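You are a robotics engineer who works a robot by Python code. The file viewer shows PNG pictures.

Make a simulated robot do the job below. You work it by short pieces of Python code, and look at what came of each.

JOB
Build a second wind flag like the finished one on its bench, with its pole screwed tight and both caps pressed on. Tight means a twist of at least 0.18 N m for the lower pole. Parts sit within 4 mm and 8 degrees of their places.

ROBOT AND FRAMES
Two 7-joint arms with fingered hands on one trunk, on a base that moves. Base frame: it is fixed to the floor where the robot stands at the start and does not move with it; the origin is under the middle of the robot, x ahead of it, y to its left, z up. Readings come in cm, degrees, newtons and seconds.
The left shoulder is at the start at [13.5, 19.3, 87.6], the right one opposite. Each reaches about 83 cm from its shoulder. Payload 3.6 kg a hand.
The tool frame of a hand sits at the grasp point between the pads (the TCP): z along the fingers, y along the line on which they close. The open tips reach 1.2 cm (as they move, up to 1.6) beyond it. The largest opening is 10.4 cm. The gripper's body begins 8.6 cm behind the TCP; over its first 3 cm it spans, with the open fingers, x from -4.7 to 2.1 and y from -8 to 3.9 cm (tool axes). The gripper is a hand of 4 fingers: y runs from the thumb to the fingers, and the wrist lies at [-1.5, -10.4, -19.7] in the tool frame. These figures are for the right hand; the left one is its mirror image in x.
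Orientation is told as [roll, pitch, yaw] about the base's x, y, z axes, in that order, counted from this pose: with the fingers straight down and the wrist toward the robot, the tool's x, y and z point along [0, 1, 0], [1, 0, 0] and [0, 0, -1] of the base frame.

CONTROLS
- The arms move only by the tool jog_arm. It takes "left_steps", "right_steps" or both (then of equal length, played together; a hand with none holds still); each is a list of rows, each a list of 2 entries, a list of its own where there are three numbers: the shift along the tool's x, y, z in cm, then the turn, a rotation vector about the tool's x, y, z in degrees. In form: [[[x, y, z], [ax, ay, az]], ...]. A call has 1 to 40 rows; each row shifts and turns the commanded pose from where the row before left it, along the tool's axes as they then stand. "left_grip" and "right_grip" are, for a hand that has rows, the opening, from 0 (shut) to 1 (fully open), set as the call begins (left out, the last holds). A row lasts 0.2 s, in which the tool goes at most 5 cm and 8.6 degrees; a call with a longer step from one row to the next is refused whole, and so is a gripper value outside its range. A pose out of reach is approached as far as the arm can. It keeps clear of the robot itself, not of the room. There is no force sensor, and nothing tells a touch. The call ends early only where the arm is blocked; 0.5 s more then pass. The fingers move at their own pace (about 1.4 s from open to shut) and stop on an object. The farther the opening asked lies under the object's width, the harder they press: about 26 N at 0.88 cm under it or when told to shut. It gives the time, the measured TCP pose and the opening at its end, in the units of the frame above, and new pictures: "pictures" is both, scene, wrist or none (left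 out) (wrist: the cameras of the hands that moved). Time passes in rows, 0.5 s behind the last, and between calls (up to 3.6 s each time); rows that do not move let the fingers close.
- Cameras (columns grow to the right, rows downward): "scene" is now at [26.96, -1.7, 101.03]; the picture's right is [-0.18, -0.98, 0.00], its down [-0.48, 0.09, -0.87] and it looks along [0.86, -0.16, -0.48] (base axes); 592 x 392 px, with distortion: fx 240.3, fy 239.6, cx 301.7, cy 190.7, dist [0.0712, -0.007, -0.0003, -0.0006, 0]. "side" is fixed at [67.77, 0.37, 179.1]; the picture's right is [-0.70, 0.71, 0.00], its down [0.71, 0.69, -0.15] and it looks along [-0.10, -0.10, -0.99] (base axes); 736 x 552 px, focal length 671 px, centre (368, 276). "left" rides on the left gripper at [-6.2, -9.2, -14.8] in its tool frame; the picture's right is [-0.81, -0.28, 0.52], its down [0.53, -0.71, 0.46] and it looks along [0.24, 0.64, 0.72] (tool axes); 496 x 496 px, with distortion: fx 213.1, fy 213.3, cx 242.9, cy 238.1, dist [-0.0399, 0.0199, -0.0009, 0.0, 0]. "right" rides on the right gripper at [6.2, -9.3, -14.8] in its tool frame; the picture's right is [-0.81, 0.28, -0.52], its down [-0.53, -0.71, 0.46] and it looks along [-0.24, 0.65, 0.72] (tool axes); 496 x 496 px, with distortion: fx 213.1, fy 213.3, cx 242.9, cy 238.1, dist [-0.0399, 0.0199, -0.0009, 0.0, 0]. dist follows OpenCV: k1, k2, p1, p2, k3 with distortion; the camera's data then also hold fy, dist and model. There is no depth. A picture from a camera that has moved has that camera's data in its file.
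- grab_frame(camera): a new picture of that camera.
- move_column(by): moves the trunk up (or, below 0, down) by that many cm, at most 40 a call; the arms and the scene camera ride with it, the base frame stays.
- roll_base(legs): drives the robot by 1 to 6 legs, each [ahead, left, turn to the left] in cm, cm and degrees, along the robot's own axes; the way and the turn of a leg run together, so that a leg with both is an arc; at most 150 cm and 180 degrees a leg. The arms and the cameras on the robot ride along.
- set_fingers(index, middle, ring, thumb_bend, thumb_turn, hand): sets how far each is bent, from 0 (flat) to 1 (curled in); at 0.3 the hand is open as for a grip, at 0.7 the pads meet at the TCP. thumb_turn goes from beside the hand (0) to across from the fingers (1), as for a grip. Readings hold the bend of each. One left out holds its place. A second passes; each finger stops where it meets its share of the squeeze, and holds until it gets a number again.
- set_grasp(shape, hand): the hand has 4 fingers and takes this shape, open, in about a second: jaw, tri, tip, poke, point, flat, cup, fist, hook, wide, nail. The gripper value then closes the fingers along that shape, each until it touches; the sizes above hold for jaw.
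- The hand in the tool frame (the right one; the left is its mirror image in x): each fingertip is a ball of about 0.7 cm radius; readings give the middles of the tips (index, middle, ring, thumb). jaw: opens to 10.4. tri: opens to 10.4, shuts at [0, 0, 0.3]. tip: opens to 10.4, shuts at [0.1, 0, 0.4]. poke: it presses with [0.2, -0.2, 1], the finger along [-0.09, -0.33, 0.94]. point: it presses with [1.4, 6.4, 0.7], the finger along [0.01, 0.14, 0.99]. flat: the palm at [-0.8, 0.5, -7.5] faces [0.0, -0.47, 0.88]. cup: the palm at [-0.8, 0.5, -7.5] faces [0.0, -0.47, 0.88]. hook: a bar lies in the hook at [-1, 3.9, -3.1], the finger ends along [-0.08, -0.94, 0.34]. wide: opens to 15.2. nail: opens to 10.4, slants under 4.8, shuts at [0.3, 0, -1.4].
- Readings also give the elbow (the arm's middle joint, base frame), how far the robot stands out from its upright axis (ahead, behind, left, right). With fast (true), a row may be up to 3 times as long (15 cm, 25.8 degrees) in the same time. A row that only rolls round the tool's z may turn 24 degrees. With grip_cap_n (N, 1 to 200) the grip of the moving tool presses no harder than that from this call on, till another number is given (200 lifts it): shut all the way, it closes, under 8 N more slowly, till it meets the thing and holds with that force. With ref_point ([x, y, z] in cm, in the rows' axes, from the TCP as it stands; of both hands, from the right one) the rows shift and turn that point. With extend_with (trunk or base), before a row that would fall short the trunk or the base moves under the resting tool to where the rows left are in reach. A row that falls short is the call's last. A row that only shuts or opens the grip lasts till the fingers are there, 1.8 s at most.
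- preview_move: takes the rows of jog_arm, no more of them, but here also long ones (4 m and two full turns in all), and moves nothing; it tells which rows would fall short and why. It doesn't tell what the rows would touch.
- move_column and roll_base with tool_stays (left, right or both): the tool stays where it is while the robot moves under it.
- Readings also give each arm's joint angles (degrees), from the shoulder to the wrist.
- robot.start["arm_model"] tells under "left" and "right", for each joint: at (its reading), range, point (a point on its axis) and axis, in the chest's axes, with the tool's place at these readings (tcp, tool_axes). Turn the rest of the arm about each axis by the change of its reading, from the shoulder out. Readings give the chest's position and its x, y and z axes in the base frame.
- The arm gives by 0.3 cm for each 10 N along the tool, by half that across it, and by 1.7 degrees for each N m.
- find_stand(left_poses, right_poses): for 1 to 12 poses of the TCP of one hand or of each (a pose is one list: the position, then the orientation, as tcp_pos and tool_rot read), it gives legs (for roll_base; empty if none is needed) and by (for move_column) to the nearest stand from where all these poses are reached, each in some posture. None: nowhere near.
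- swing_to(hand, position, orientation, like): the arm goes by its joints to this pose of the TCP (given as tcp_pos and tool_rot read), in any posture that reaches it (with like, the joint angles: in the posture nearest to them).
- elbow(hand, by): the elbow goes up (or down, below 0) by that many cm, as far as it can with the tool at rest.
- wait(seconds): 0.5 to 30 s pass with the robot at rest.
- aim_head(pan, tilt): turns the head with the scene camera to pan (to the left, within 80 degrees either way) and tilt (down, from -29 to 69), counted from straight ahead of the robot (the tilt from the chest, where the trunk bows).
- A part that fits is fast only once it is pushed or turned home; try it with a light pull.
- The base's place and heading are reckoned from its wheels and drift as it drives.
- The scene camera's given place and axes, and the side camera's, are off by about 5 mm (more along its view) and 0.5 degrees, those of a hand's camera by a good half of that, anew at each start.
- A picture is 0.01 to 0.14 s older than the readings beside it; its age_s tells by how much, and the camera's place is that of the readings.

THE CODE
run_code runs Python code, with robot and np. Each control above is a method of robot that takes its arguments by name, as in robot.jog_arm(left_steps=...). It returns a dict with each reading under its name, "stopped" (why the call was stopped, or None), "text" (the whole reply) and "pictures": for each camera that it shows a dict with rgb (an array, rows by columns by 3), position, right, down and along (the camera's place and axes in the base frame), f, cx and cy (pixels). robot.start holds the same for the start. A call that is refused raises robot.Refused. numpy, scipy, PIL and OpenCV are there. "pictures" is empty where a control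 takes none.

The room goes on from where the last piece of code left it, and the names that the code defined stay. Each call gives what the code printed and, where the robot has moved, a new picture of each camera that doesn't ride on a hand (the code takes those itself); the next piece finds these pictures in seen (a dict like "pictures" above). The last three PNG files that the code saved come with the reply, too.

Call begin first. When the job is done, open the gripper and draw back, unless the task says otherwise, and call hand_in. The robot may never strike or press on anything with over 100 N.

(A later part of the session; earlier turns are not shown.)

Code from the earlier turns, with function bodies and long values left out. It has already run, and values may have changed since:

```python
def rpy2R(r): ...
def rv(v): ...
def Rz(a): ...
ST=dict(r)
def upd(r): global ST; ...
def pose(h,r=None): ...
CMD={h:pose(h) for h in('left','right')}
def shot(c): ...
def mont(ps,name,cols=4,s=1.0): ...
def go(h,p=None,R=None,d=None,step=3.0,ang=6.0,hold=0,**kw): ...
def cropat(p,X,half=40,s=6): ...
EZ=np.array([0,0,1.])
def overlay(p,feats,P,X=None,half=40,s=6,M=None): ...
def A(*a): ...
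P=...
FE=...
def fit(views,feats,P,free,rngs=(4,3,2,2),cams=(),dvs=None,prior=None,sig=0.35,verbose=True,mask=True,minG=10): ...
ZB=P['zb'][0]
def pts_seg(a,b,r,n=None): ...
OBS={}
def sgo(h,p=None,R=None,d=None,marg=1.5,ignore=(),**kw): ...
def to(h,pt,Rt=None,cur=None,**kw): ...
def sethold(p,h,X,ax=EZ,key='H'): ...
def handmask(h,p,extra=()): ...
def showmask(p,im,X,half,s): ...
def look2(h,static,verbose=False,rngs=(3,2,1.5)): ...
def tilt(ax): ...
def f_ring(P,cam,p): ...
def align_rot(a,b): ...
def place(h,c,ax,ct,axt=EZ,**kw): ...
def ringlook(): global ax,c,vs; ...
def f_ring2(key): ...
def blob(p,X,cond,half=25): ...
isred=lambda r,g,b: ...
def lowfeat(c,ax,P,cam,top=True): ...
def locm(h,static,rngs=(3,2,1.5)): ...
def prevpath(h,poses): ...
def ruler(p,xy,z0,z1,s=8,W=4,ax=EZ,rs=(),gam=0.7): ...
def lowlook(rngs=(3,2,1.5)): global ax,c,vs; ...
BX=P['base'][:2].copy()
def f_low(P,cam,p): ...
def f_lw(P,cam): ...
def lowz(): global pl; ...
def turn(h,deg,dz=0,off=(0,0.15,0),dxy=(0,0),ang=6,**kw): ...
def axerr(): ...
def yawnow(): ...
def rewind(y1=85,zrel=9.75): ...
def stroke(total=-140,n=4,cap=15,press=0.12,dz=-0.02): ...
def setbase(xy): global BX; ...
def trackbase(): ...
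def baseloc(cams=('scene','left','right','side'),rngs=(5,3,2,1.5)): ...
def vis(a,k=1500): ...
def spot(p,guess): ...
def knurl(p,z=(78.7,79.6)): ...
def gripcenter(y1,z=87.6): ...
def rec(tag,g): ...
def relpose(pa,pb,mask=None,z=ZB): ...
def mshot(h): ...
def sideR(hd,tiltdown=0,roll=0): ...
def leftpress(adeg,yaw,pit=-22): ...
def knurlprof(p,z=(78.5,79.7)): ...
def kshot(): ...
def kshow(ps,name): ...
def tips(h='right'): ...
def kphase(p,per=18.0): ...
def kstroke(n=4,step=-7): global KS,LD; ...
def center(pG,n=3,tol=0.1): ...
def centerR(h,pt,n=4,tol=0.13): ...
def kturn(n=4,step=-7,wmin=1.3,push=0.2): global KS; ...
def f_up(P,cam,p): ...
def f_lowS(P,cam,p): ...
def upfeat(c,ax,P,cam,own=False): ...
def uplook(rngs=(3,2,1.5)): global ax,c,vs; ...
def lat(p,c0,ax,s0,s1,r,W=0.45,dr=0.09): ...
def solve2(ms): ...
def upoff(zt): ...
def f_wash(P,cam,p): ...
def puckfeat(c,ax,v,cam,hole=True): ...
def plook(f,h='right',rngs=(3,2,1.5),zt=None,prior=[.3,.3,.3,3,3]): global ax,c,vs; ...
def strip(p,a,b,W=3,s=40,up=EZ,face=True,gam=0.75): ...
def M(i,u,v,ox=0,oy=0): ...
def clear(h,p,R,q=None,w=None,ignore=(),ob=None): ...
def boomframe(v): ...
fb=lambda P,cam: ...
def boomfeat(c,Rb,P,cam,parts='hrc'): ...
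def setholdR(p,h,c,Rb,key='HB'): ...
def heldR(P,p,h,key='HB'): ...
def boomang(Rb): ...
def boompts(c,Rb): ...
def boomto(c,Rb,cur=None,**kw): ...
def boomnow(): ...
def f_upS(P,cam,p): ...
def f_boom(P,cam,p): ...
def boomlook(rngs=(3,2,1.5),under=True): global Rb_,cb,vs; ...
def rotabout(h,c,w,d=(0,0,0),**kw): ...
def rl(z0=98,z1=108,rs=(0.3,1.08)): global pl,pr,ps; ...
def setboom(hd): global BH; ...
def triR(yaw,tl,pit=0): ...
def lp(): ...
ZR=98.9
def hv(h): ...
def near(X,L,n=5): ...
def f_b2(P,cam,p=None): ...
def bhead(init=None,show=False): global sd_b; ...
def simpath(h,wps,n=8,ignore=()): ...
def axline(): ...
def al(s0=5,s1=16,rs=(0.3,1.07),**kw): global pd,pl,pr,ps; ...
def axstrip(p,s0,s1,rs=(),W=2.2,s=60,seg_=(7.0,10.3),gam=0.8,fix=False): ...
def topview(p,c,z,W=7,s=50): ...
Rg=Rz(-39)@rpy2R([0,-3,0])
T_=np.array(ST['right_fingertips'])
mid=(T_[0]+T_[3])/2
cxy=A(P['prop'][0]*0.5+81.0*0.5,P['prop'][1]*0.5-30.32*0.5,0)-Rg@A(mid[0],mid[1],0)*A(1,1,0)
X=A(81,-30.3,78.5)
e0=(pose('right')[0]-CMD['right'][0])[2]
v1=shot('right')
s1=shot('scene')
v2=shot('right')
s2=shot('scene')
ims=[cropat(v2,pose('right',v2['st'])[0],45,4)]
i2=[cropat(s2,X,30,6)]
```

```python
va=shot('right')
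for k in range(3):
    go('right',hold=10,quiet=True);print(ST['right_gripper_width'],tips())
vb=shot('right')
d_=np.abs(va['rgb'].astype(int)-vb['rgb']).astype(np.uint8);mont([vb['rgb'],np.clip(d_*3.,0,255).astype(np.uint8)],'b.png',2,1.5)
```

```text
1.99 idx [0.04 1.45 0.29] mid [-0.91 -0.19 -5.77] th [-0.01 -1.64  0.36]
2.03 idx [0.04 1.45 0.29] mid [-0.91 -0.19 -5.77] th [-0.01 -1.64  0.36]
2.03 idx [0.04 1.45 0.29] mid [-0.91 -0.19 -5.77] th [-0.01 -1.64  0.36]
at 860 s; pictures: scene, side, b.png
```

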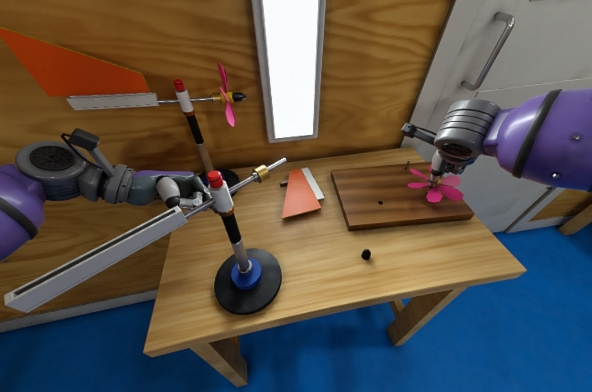

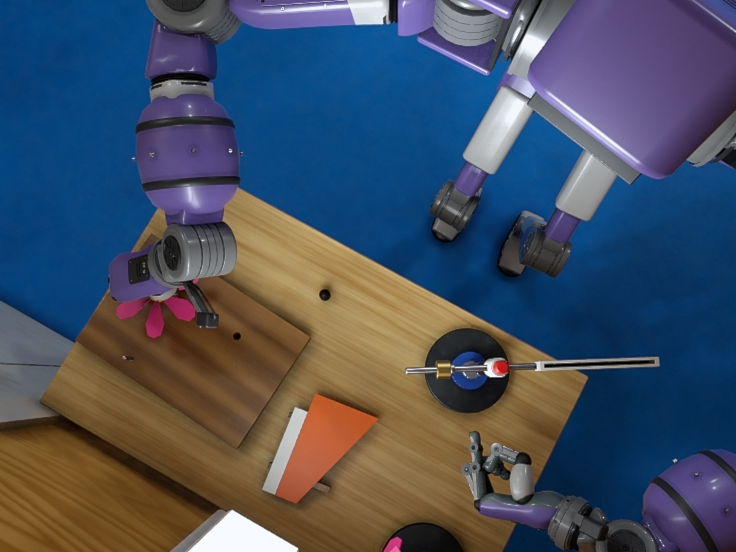

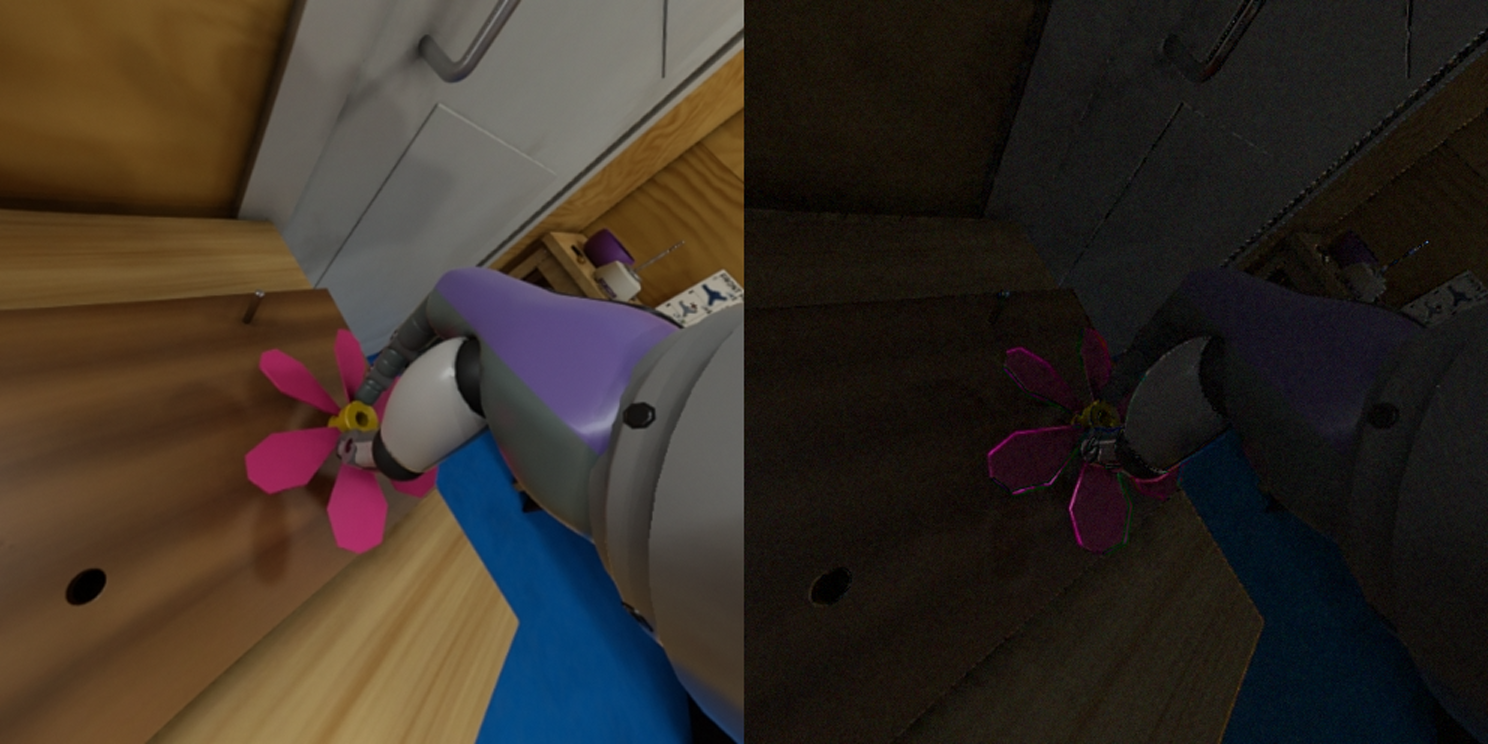

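```python
OBS.pop('prop')
axT=Rg.T@A(0,0,-1);hbP=A(0.03,-0.1,0)+axT*2.17
print(bhead());c,d=axline();sd=np.cross(EZ,d)
def insR(roll,axT):
    R=sideR(P['bh'][3]+180)@rv([0,0,roll]);return align_rot(R@axT,-d)@R
Ri=insR(78,axT)
sgo('right',(78,-22,100),Rz(-25),step=2,marg=2)
sgo('right',c+d*22+A(0,0,1),Ri,step=2,ang=5,marg=2)
sgo('right',c+d*15-Ri@hbP,Ri,step=1.5,hold=1,marg=2)
to('right',c+d*12.8-Ri@hbP,Ri,step=0.8,hold=2)
al(8,17,rs=(0.36,1.08),W=3,s=70)
```

```text
-43.09
Traceback (most recent call last):
  File "code157", line 8, in <module>
    sgo('right',(78,-22,100),Rz(-25),step=2,marg=2)
    ~~~^^^^^^^^^^^^^^^^^^^^^^^^^^^^^^^^^^^^^^^^^^^^
  File "code19", line 46, in sgo
    if min(c.values())<marg: raise Short('PREVIEW clearance '+str(worst(c)))
                             ^^^^^^^^^^^^^^^^^^^^^^^^^^^^^^^^^^^^^^^^^^^^^^^
Short: PREVIEW clearance [('board', -4.0), ('bench', -3.4)]
at 860 s; pictures: none, as the robot has not moved
```

```python
sgo('right',(78,-22,100),rpy2R([0,0,-25]),step=2,marg=2)
sgo('right',c+d*22+A(0,0,1),Ri,step=2,ang=5,marg=2)
sgo('right',c+d*16-Ri@hbP,Ri,step=1.5,hold=1,marg=2)
to('right',c+d*12.8-Ri@hbP,Ri,step=0.8,hold=2)
al(8,17,rs=(0.36,1.08),W=3,s=70)
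```

```text
right p [ 78.01 -21.68  99.67] rpy [  0.1   0.2 -25.1] err [ 0.01  0.32 -0.33] [ 0.18  0.14 -0.1 ] w 2.11 q [137.8, 64.0, -92.1, 109.0, -116.8, 95.5, -97.3]
right p [72.44 -4.45 99.99] rpy [75.2 77.2 31.9] err [ 0.21  0.34 -0.14] [ 0.33 -0.19  0.08] w 1.9 q [115.2, 45.2, -75.5, 63.1, -47.6, 96.4, -103.2]
right p [69.65 -2.   98.72] rpy [74.9 77.3 31.6] err [ 0.22  0.18 -0.28] [ 0.22 -0.14  0.07] w 1.9 q [114.9, 47.6, -78.0, 73.7, -46.3, 88.8, -99.0]
right p [67.03  0.05 99.06] rpy [74.7 77.2 31.4] err [ 0.16  0.23 -0.2 ] [ 0.45 -0.38  0.14] w 1.9 q [114.4, 48.7, -77.5, 82.0, -46.8, 84.0, -93.7]
at 870 s; pictures: scene, side, a.png
```

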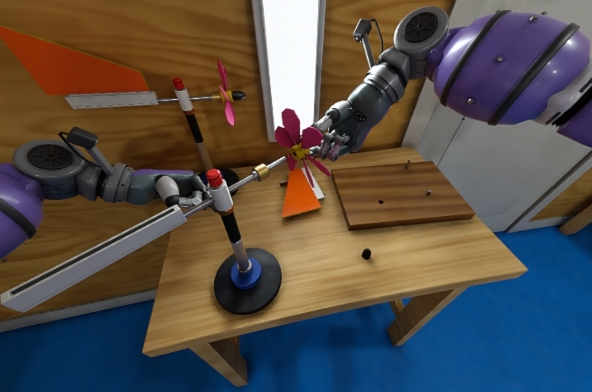

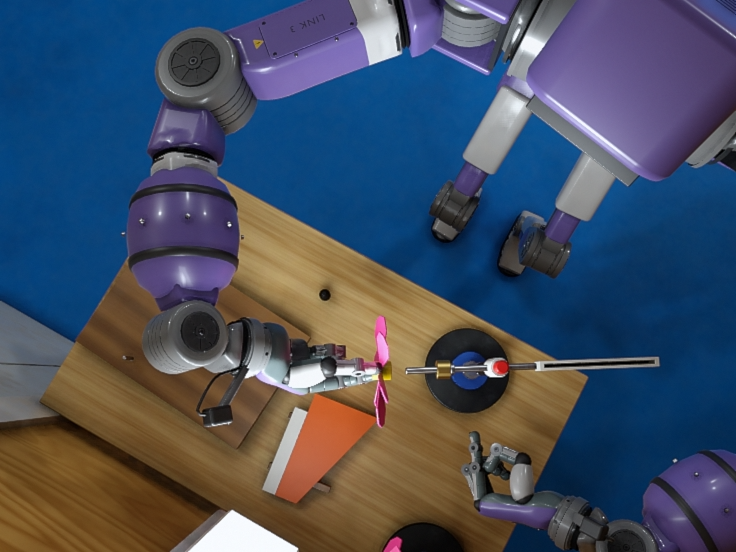

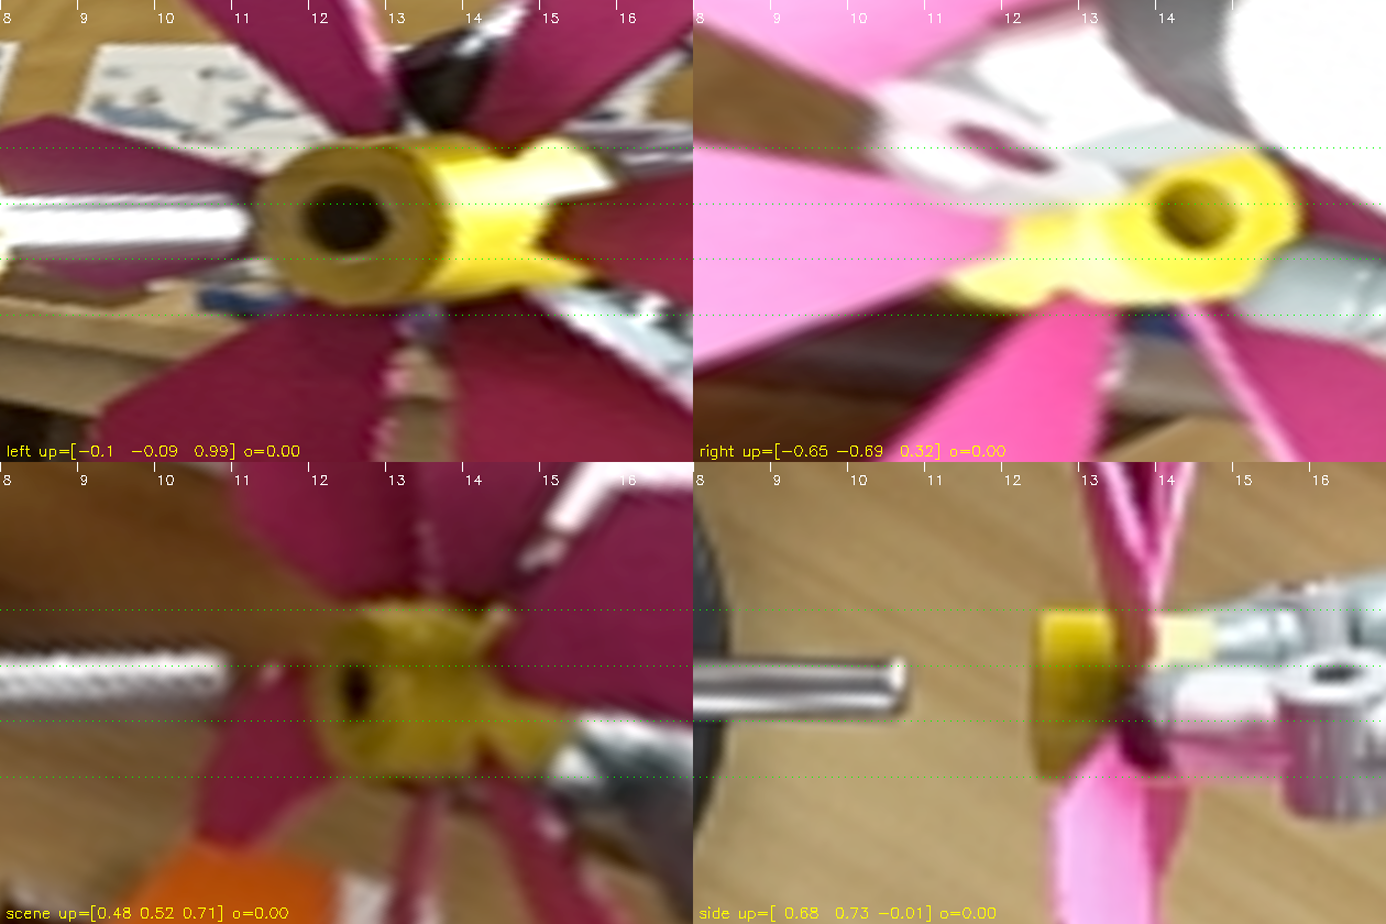

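```python
rotabout('right',c+d*12.4,sd*1.5,d=sd*0.08-d*1.35-EZ*0.02,step=0.3,hold=2)
al(7,15,rs=(0.36,1.08),W=1.8,s=85)
```

```text
right p [66.07  1.12 99.05] rpy [81.2 77.6 37.5] err [ 0.13  0.32 -0.12] [ 0.37 -0.35 -0.11] w 1.91 q [113.2, 48.6, -77.1, 84.2, -46.2, 82.0, -92.5]
at 871 s; pictures: scene, side, a.png
```

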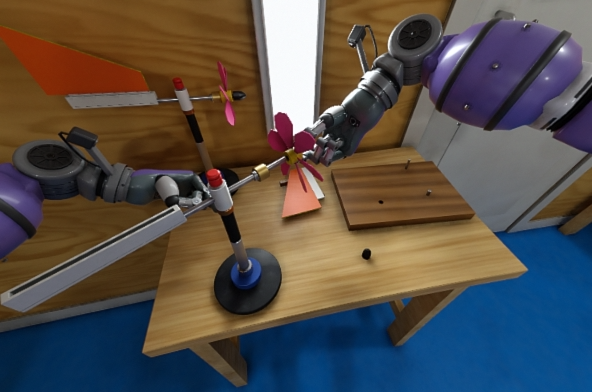

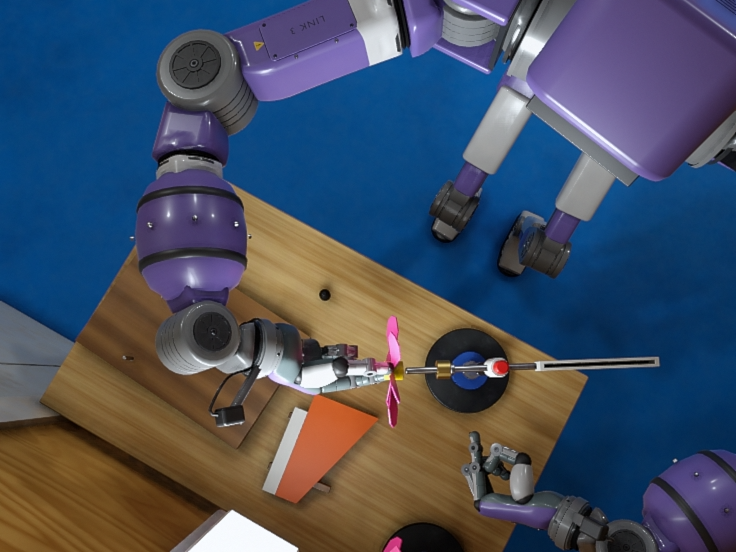

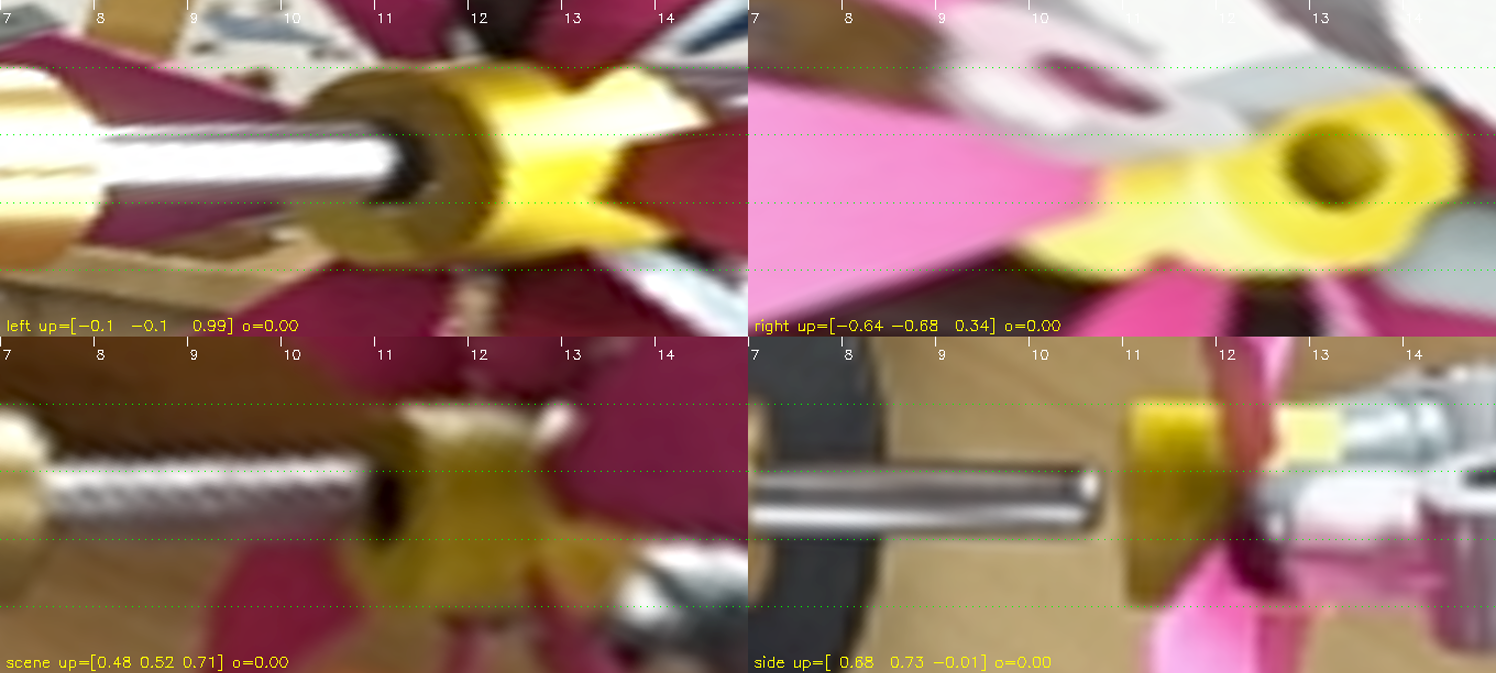

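```python
go('right',d=EZ*0.04+sd*0.02-d*0.1,step=0.3,quiet=True)
go('right',d=-d*1.1,step=0.15,hold=1)
al(6,14,rs=(0.36,1.08),W=1.8,s=85);print(bhead())
```

```text
right p [65.33  1.87 99.11] rpy [81.  77.6 37.5] err [ 0.26  0.23 -0.09] [ 0.34 -0.37  0.08] w 1.95 q [113.2, 48.4, -77.0, 86.1, -46.5, 80.6, -90.9]
-43.47
at 874 s; pictures: scene, side, a.png
```

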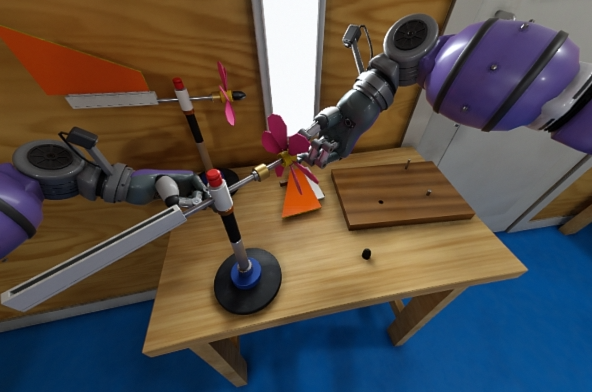

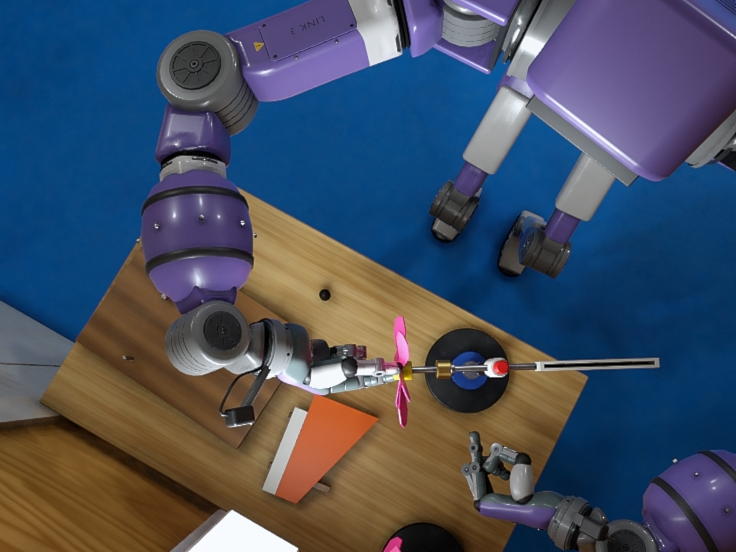

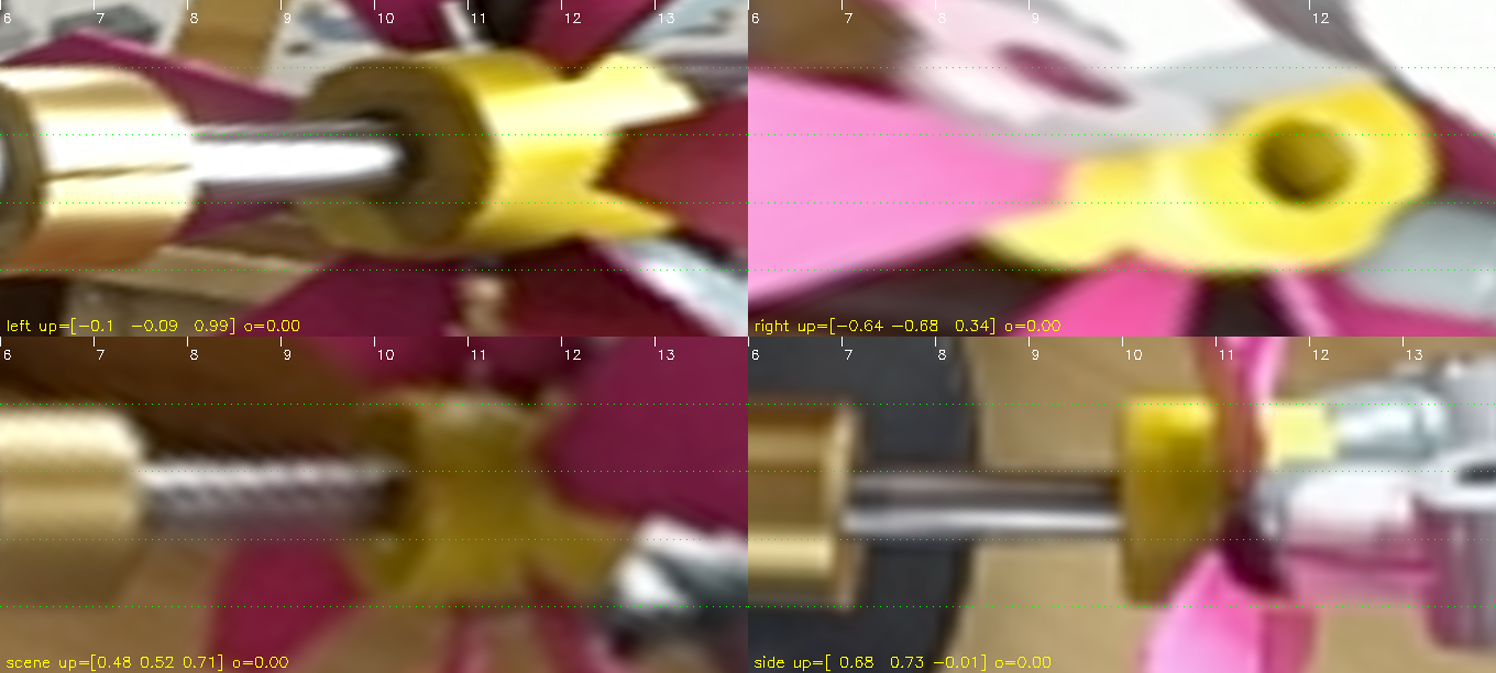

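```python
c,d=axline();sd=np.cross(EZ,d)
go('right',d=-d*1.4-EZ*0.06,step=0.2);print(bhead())
go('right',d=-d*1.35,step=0.2,hold=1);print(bhead())
al(4,12,rs=(0.36,1.08),W=1.8,s=85)
```

```text
right p [64.15  2.81 99.03] rpy [81.2 77.6 37.6] err [ 0.09  0.21 -0.1 ] [ 0.37 -0.35 -0.01] w 1.95 q [112.9, 48.3, -76.9, 89.0, -47.1, 78.4, -88.9]
-43.58
right p [63.26  3.68 98.96] rpy [81.  77.6 37.6] err [ 0.18  0.15 -0.16] [ 0.34 -0.37  0.18] w 2.04 q [112.6, 48.2, -77.0, 91.5, -47.7, 76.6, -87.1]
-43.92
at 877 s; pictures: scene, side, a.png
```

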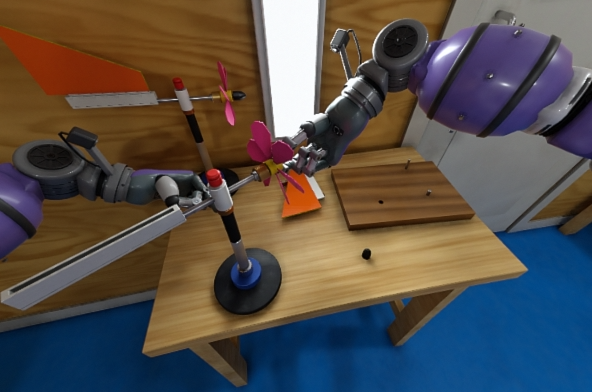

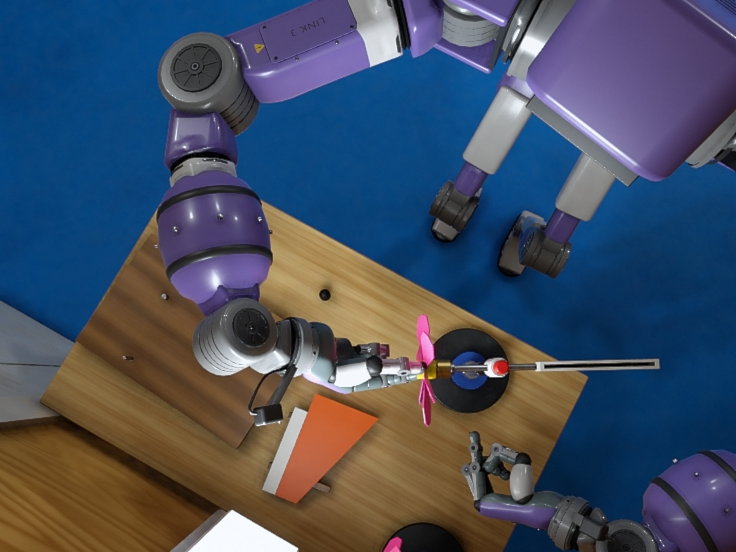

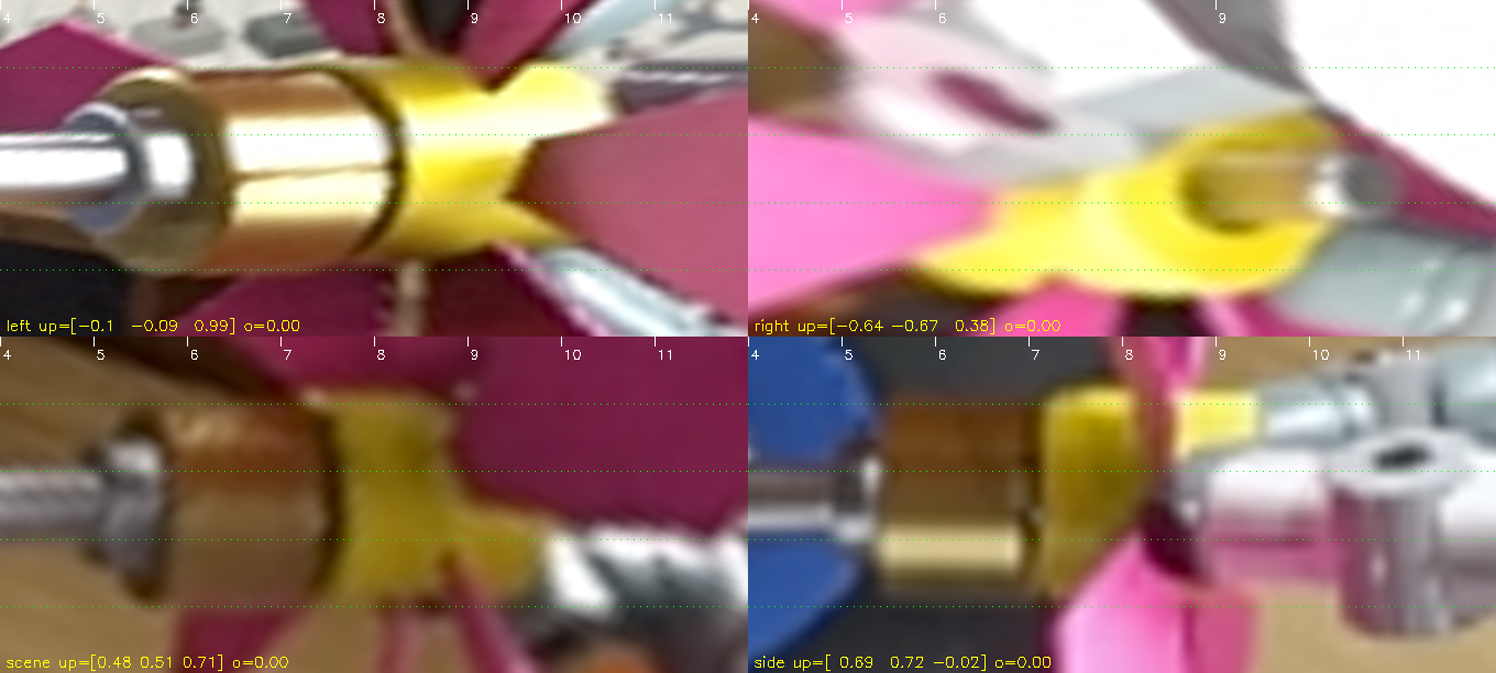

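```python
c,d=axline();sd=np.cross(EZ,d)
go('right',d=-d*0.17,step=0.1,hold=1)
go('right',hold=2,grip=0.27)
go('right',d=d*1.5,step=0.3,quiet=True);go('right',d=d*5,step=1.2,hold=1)
print(bhead())
al(4,12,rs=(0.36,1.08),W=1.8,s=85)
```

```text
right p [63.08  3.73 99.05] rpy [81.1 77.6 37.6] err [ 0.12  0.08 -0.07] [ 0.35 -0.36  0.08] w 1.86 q [112.6, 48.2, -77.0, 91.7, -47.7, 76.4, -86.9]
right p [63.04  3.76 99.05] rpy [81.1 77.6 37.6] err [ 0.08  0.11 -0.07] [ 0.35 -0.36  0.08] w 2.68 q [112.6, 48.2, -77.0, 91.8, -47.7, 76.3, -86.9]
right p [67.87 -0.69 99.06] rpy [81.4 77.6 37.8] err [ 0.23  0.17 -0.11] [ 0.4  -0.32 -0.01] w 2.51 q [113.0, 48.4, -76.4, 78.9, -46.0, 85.9, -95.8]
-43.93
at 882 s; pictures: scene, side, a.png
```

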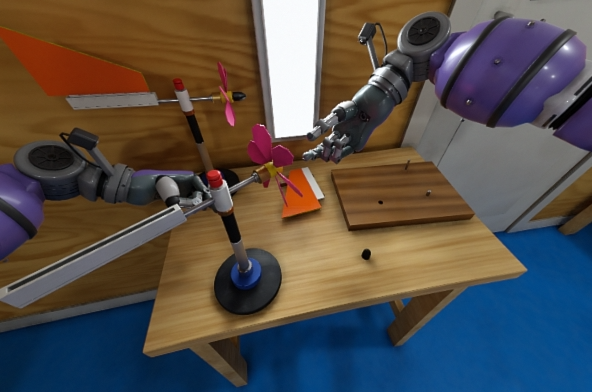

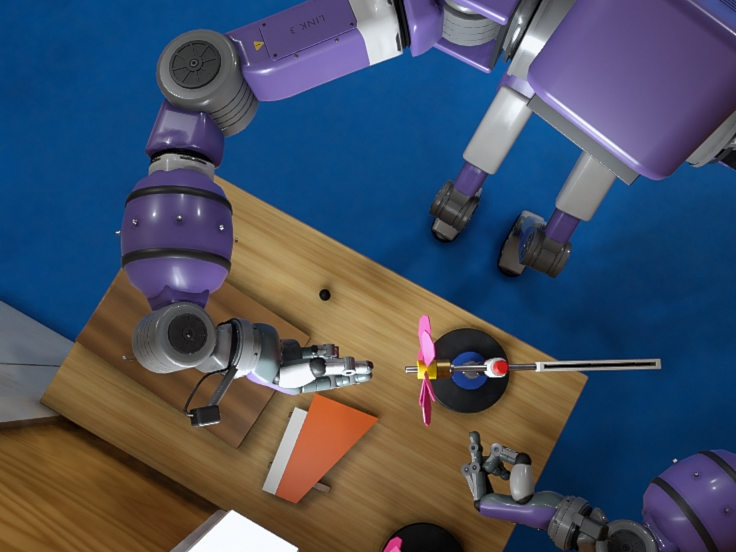

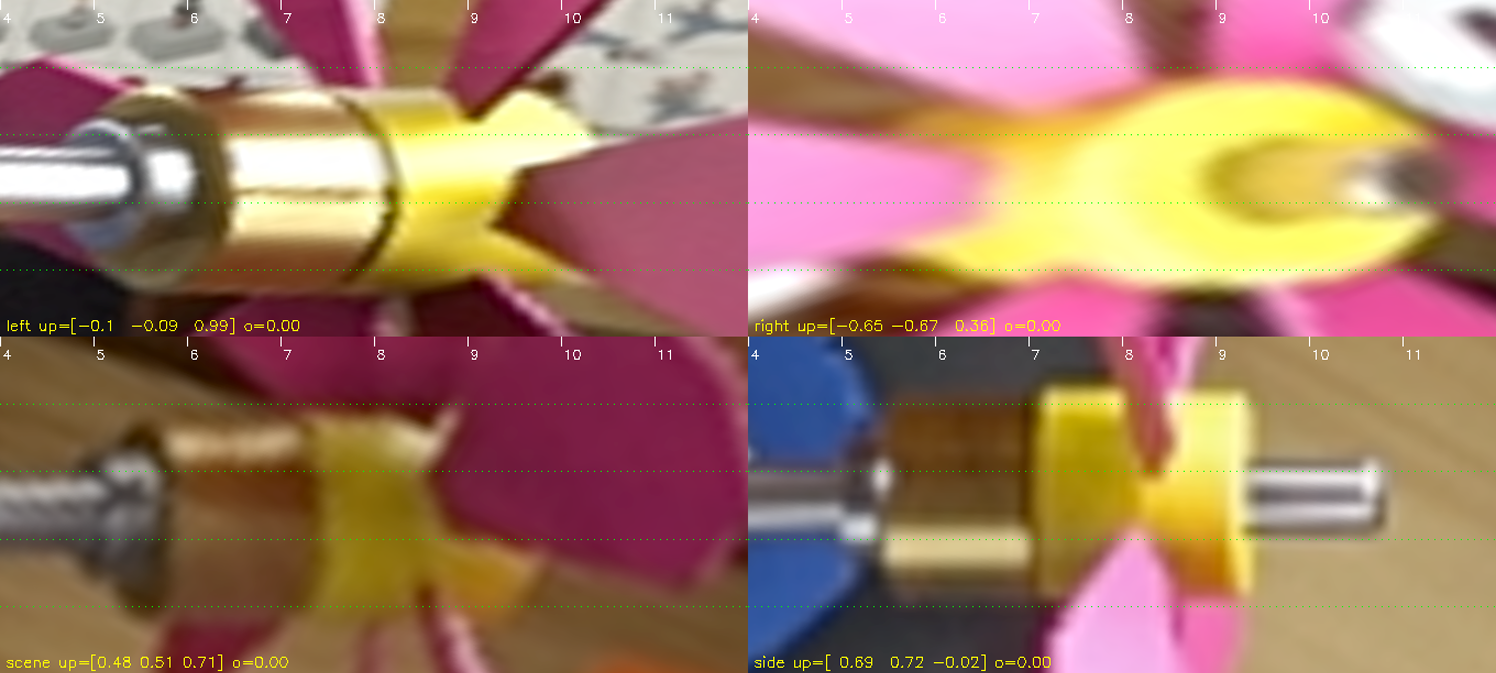

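```python
def propts(hd): 
    dd=hv(hd);return np.vstack([pts_seg(A(*BX,ZR)+dd*8.3+rv(dd*a)@EZ*5.6,A(*BX,ZR)+dd*8.3-rv(dd*a)@EZ*5.6,0.9) for a in range(0,180,15)])
OBS['nprop']=propts(-43.9)
sgo('right',c+d*22+A(0,0,1),marg=2)
Rg=rpy2R([0,0,-10])
sgo('right',(73,-20,96),Rg,marg=2)
upd(robot.set_grasp(shape='tri',hand='right'))
sgo('right',(65.5,-16.5,85),Rg,marg=2,hold=2,grip=0.24,cap=4)
v1=mshot('right')
sgo('right',(66,-16.5,79.5),Rg,marg=2,hold=2)
v2=mshot('right');print(tips())
print(P['nose'])
print(fit([v1,v2],{'nose':FE['nose']},P,[('nose',[0,1])],rngs=(4,3,2)),P['nose'])
mont([overlay(v,{'nose':FE['nose']},P,A(*P['nose'][:2],ZB+1),30,7) for v in(v1,v2)]+[ruler(lp(),P['nose'],72.5,78.5,s=14,W=3,rs=(0.86,))],'a.png',3,1)
```

```text
right p [ 71.89  -4.75 100.06] rpy [81.2 77.6 37.7] err [-0.12  0.27 -0.07] [ 0.37 -0.35  0.09] w 2.51 q [114.9, 46.1, -75.2, 64.3, -46.3, 96.3, -102.8]
right p [ 73.05 -19.85  95.96] rpy [  0.4   0.  -10.1] err [ 0.05  0.15 -0.04] [ 0.39 -0.07 -0.1 ] w 2.46 q [128.8, 71.5, -86.8, 123.8, -119.3, 88.7, -102.0]
right p [ 65.58 -16.07  84.6 ] rpy [  0.4   0.1 -10.1] err [ 0.08  0.43 -0.4 ] [ 0.41  0.03 -0.1 ] w 2.55 q [119.2, 68.8, -99.2, 138.8, -136.8, 88.5, -79.3]
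right p [ 65.97 -16.18  79.07] rpy [  0.4   0.2 -10.1] err [-0.03  0.32 -0.43] [ 0.43  0.13 -0.1 ] w 2.57 q [111.4, 66.6, -102.8, 134.4, -146.6, 83.6, -75.9]
idx [0.81 1.94 0.4 ] mid [-0.91  1.94  0.36] th [-0.03 -2.04  0.31]
[ 63.43 -13.61   0.86   2.5 ]
rng 2 n 40 med|r| 0.105 frac>1px 0.00
({('nose', 0): 0.008, ('nose', 1): 0.008}, array([], dtype=float64)) [ 63.34 -13.53   0.86   2.5 ]
at 892 s; pictures: scene, side, a.png
```

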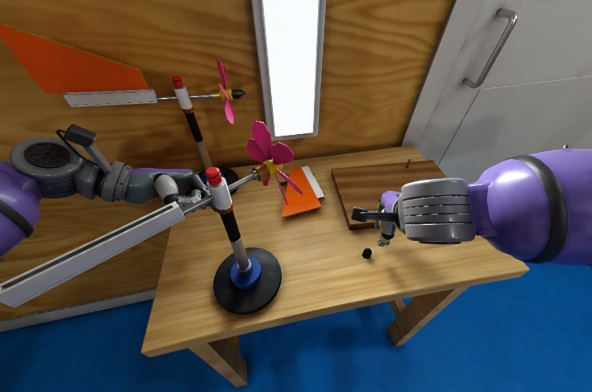

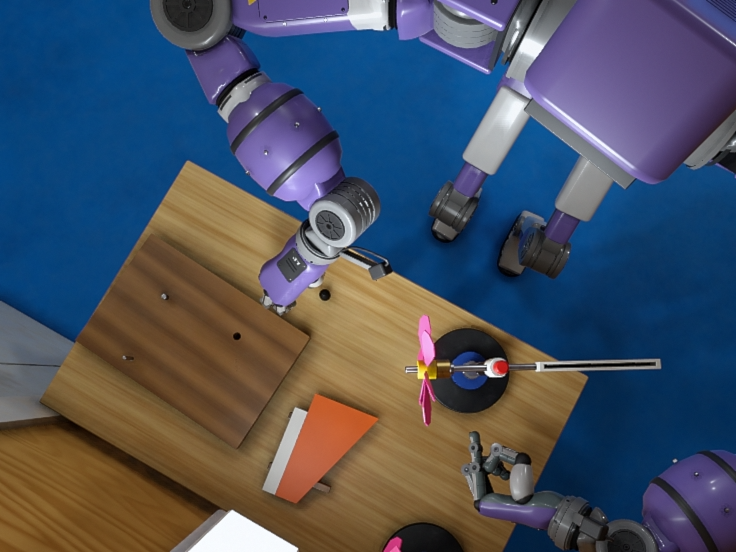

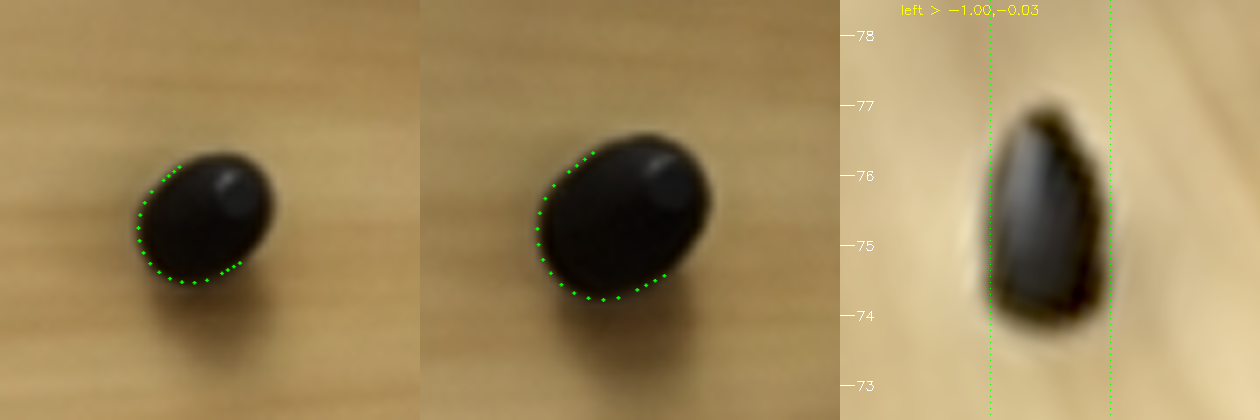

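```python
tg=A(63.36,-13.55,ZB+1.17)-Rg@A(0.0,0.08,0)
to('right',tg+A(0,0,3.5),Rg,step=1.0,hold=1)
centerR('right',tg+A(0,0,2.5));to('right',tg+A(0,0,0.15),step=0.4,hold=1);centerR('right',tg)
v1=shot('right')
go('right',hold=10,grip=0,cap=4);print(tips())
go('right',hold=4,grip=0,cap=6);print(tips())
v2=shot('right');gp=pose('right')
go('right',d=(0,0,4),step=0.6,hold=1);print(tips())
v3=shot('right')
mont([cropat(v,pose('right',v['st'])[0],35,6) for v in(v1,v2,v3)],'a.png',3,1)
```

```text
right p [ 63.45 -13.56  79.09] rpy [  0.   -0.2 -10.2] err [ 0.14  0.3  -0.3 ] [ 0.39 -0.07 -0.3 ] w 2.57 q [110.0, 61.3, -102.5, 138.0, -147.3, 90.9, -70.4]
err [-0.09  0.09  0.  ]
right p [ 63.21 -13.59  75.55] rpy [  0.   -0.1 -10.1] err [ 0.06  0.44 -0.21] [ 0.41  0.03 -0.2 ] w 2.57 q [107.1, 59.6, -106.8, 134.9, -152.9, 88.0, -67.5]
err [-0.07 -0.05  0.09]
right p [ 63.21 -13.59  75.57] rpy [  0.   -0.1 -10.2] err [ 0.06  0.44 -0.19] [ 0.41  0.03 -0.3 ] w 1.11 q [107.1, 59.6, -106.8, 134.9, -152.8, 88.0, -67.5]
idx [0.9  1.23 0.41] mid [-0.9   1.26  0.31] th [ 0.08 -1.43  0.28]
right p [ 63.21 -13.59  75.57] rpy [  0.   -0.1 -10.2] err [ 0.06  0.44 -0.19] [ 0.41  0.03 -0.3 ] w 1.01 q [107.1, 59.6, -106.8, 134.9, -152.8, 88.0, -67.5]
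idx [0.9  1.23 0.41] mid [-0.9   1.26  0.31] th [ 0.08 -1.43  0.28]
right p [ 62.98 -13.67  79.53] rpy [  0.   -0.1 -10.2] err [-0.17  0.36 -0.23] [ 0.41  0.03 -0.3 ] w 1.04 q [111.2, 61.4, -103.1, 139.0, -146.5, 91.5, -69.9]
idx [0.9  1.23 0.41] mid [-0.88  1.19  0.4 ] th [ 0.08 -1.43  0.28]
at 902 s; pictures: scene, side, a.png
```

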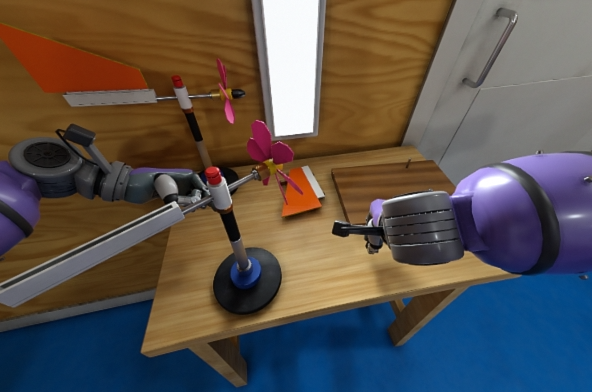

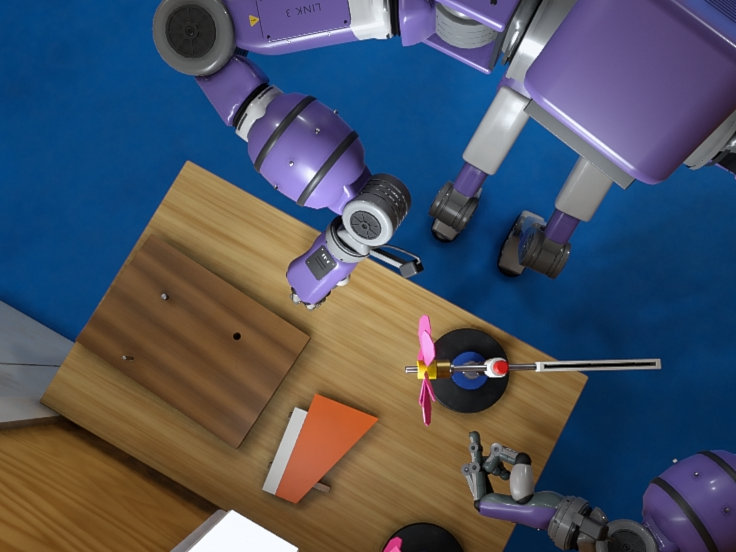

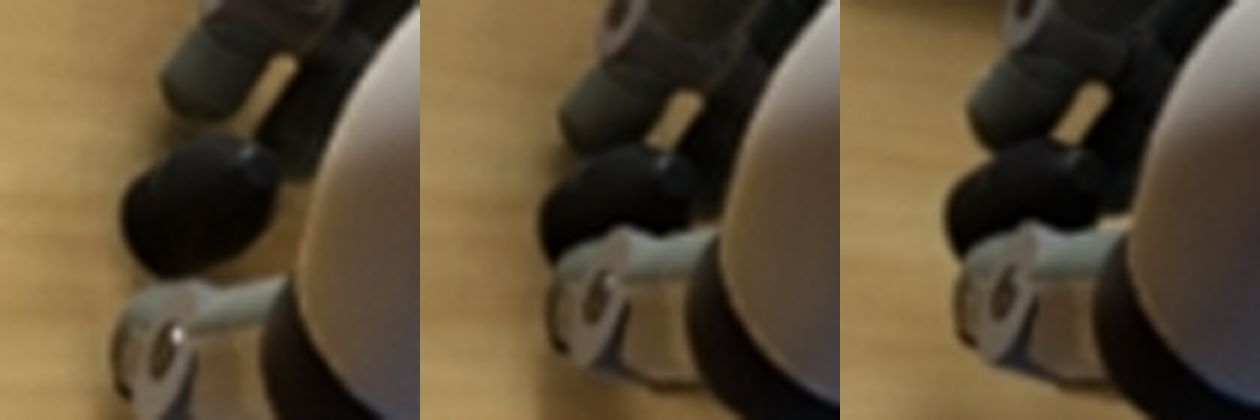

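```python
sgo('left',d=(1.0,0,6.5),marg=2)
print(bhead());P['bh'][4]=-0.7;P['bh'][2]=98.95;c,d=axline();sd=np.cross(EZ,d)
axT=gp[1].T@A(0,0,-1);hbN=A(0.03,-0.02,0)+axT*1.25
Ri=insR(60,axT)
sgo('right',(70,-18,90),marg=2)
sgo('right',(75,-18,100),marg=2)
sgo('right',c+d*21+A(0,0,1),Ri,step=2,ang=5,marg=2)
sgo('right',c+d*15-Ri@hbN,Ri,step=1.5,hold=1,marg=2)
to('right',c+d*12.4-Ri@hbN,Ri,step=0.8,hold=2)
al(8,16,rs=(0.36,0.86),W=1.8,s=85)
```

```text
left p [64.1  16.1  93.76] rpy [-68.1  23.1 -14.7] err [ 0.16 -0.06  0.31] [-0.03  0.12  0.12] w 0.0 q [99.0, 46.5, -65.1, 84.1, 126.0, -65.7, 29.7]
-43.93
right p [ 70.08 -17.89  90.05] rpy [  0.1   0.1 -10.2] err [0.08 0.11 0.05] [ 0.54  0.21 -0.3 ] w 1.01 q [127.1, 70.6, -94.9, 130.9, -126.3, 87.1, -91.3]
right p [ 75.21 -18.03 100.06] rpy [  0.1   0.2 -10.1] err [ 0.21 -0.03  0.06] [ 0.56  0.31 -0.2 ] w 1.01 q [135.8, 64.9, -86.1, 116.1, -114.1, 93.1, -105.3]
right p [71.3  -4.23 99.63] rpy [92.1 60.1 47.6] err [ 0.02  0.1  -0.06] [ 0.22  0.39 -0.24] w 1.05 q [109.2, 52.2, -72.6, 73.2, -41.2, 82.9, -116.5]
right p [68.09 -0.77 98.62] rpy [91.8 59.9 47.5] err [ 0.24  0.27 -0.1 ] [ 0.26  0.15 -0.08] w 1.05 q [108.3, 53.6, -74.4, 84.5, -41.8, 73.8, -112.0]
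right p [65.72  0.91 98.67] rpy [91.7 60.  47.6] err [-0.02  0.43 -0.18] [0.42 0.32 0.03] w 1.05 q [107.7, 54.6, -74.4, 91.0, -43.0, 69.5, -108.4]
at 913 s; pictures: scene, side, a.png
```

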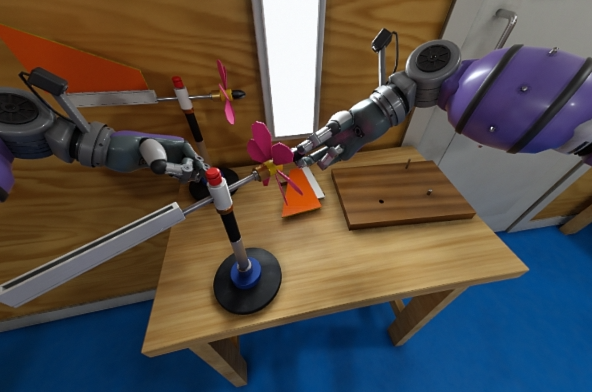

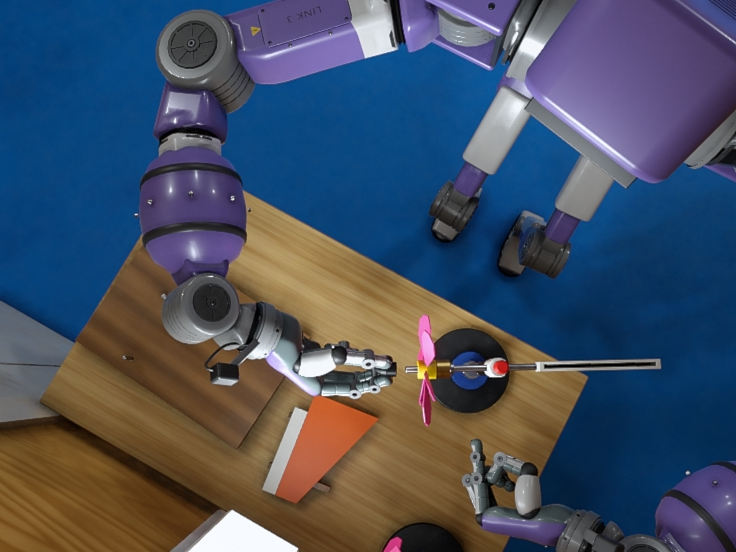

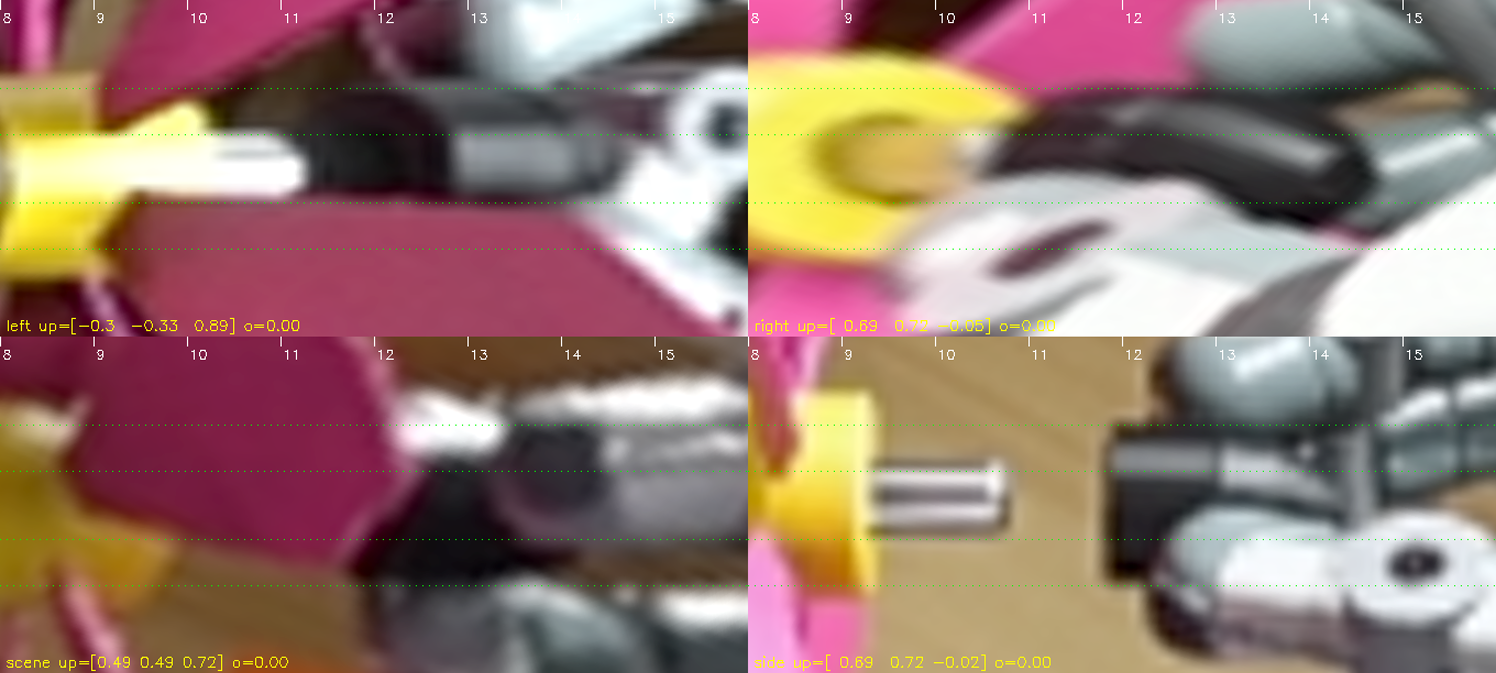

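```python
sgo('left',d=(0.5,0,2.5),marg=2)
go('right',d=sd*0.08-EZ*0.06-d*0.75,step=0.3,hold=2)
al(8,15,rs=(0.36,0.86),W=1.6,s=95,gam=0.55)
```

```text
left p [64.57 16.05 96.01] rpy [-68.1  23.2 -14.8] err [ 0.13 -0.11  0.06] [-0.01  0.22  0.02] w 0.0 q [101.2, 45.6, -64.3, 83.2, 126.0, -67.4, 31.8]
right p [65.45  1.32 98.82] rpy [91.9 60.  47.5] err [0.2  0.26 0.02] [ 0.49  0.4  -0.24] w 1.05 q [107.6, 54.5, -74.5, 92.1, -43.4, 68.5, -107.6]
at 915 s; pictures: scene, side, a.png
```

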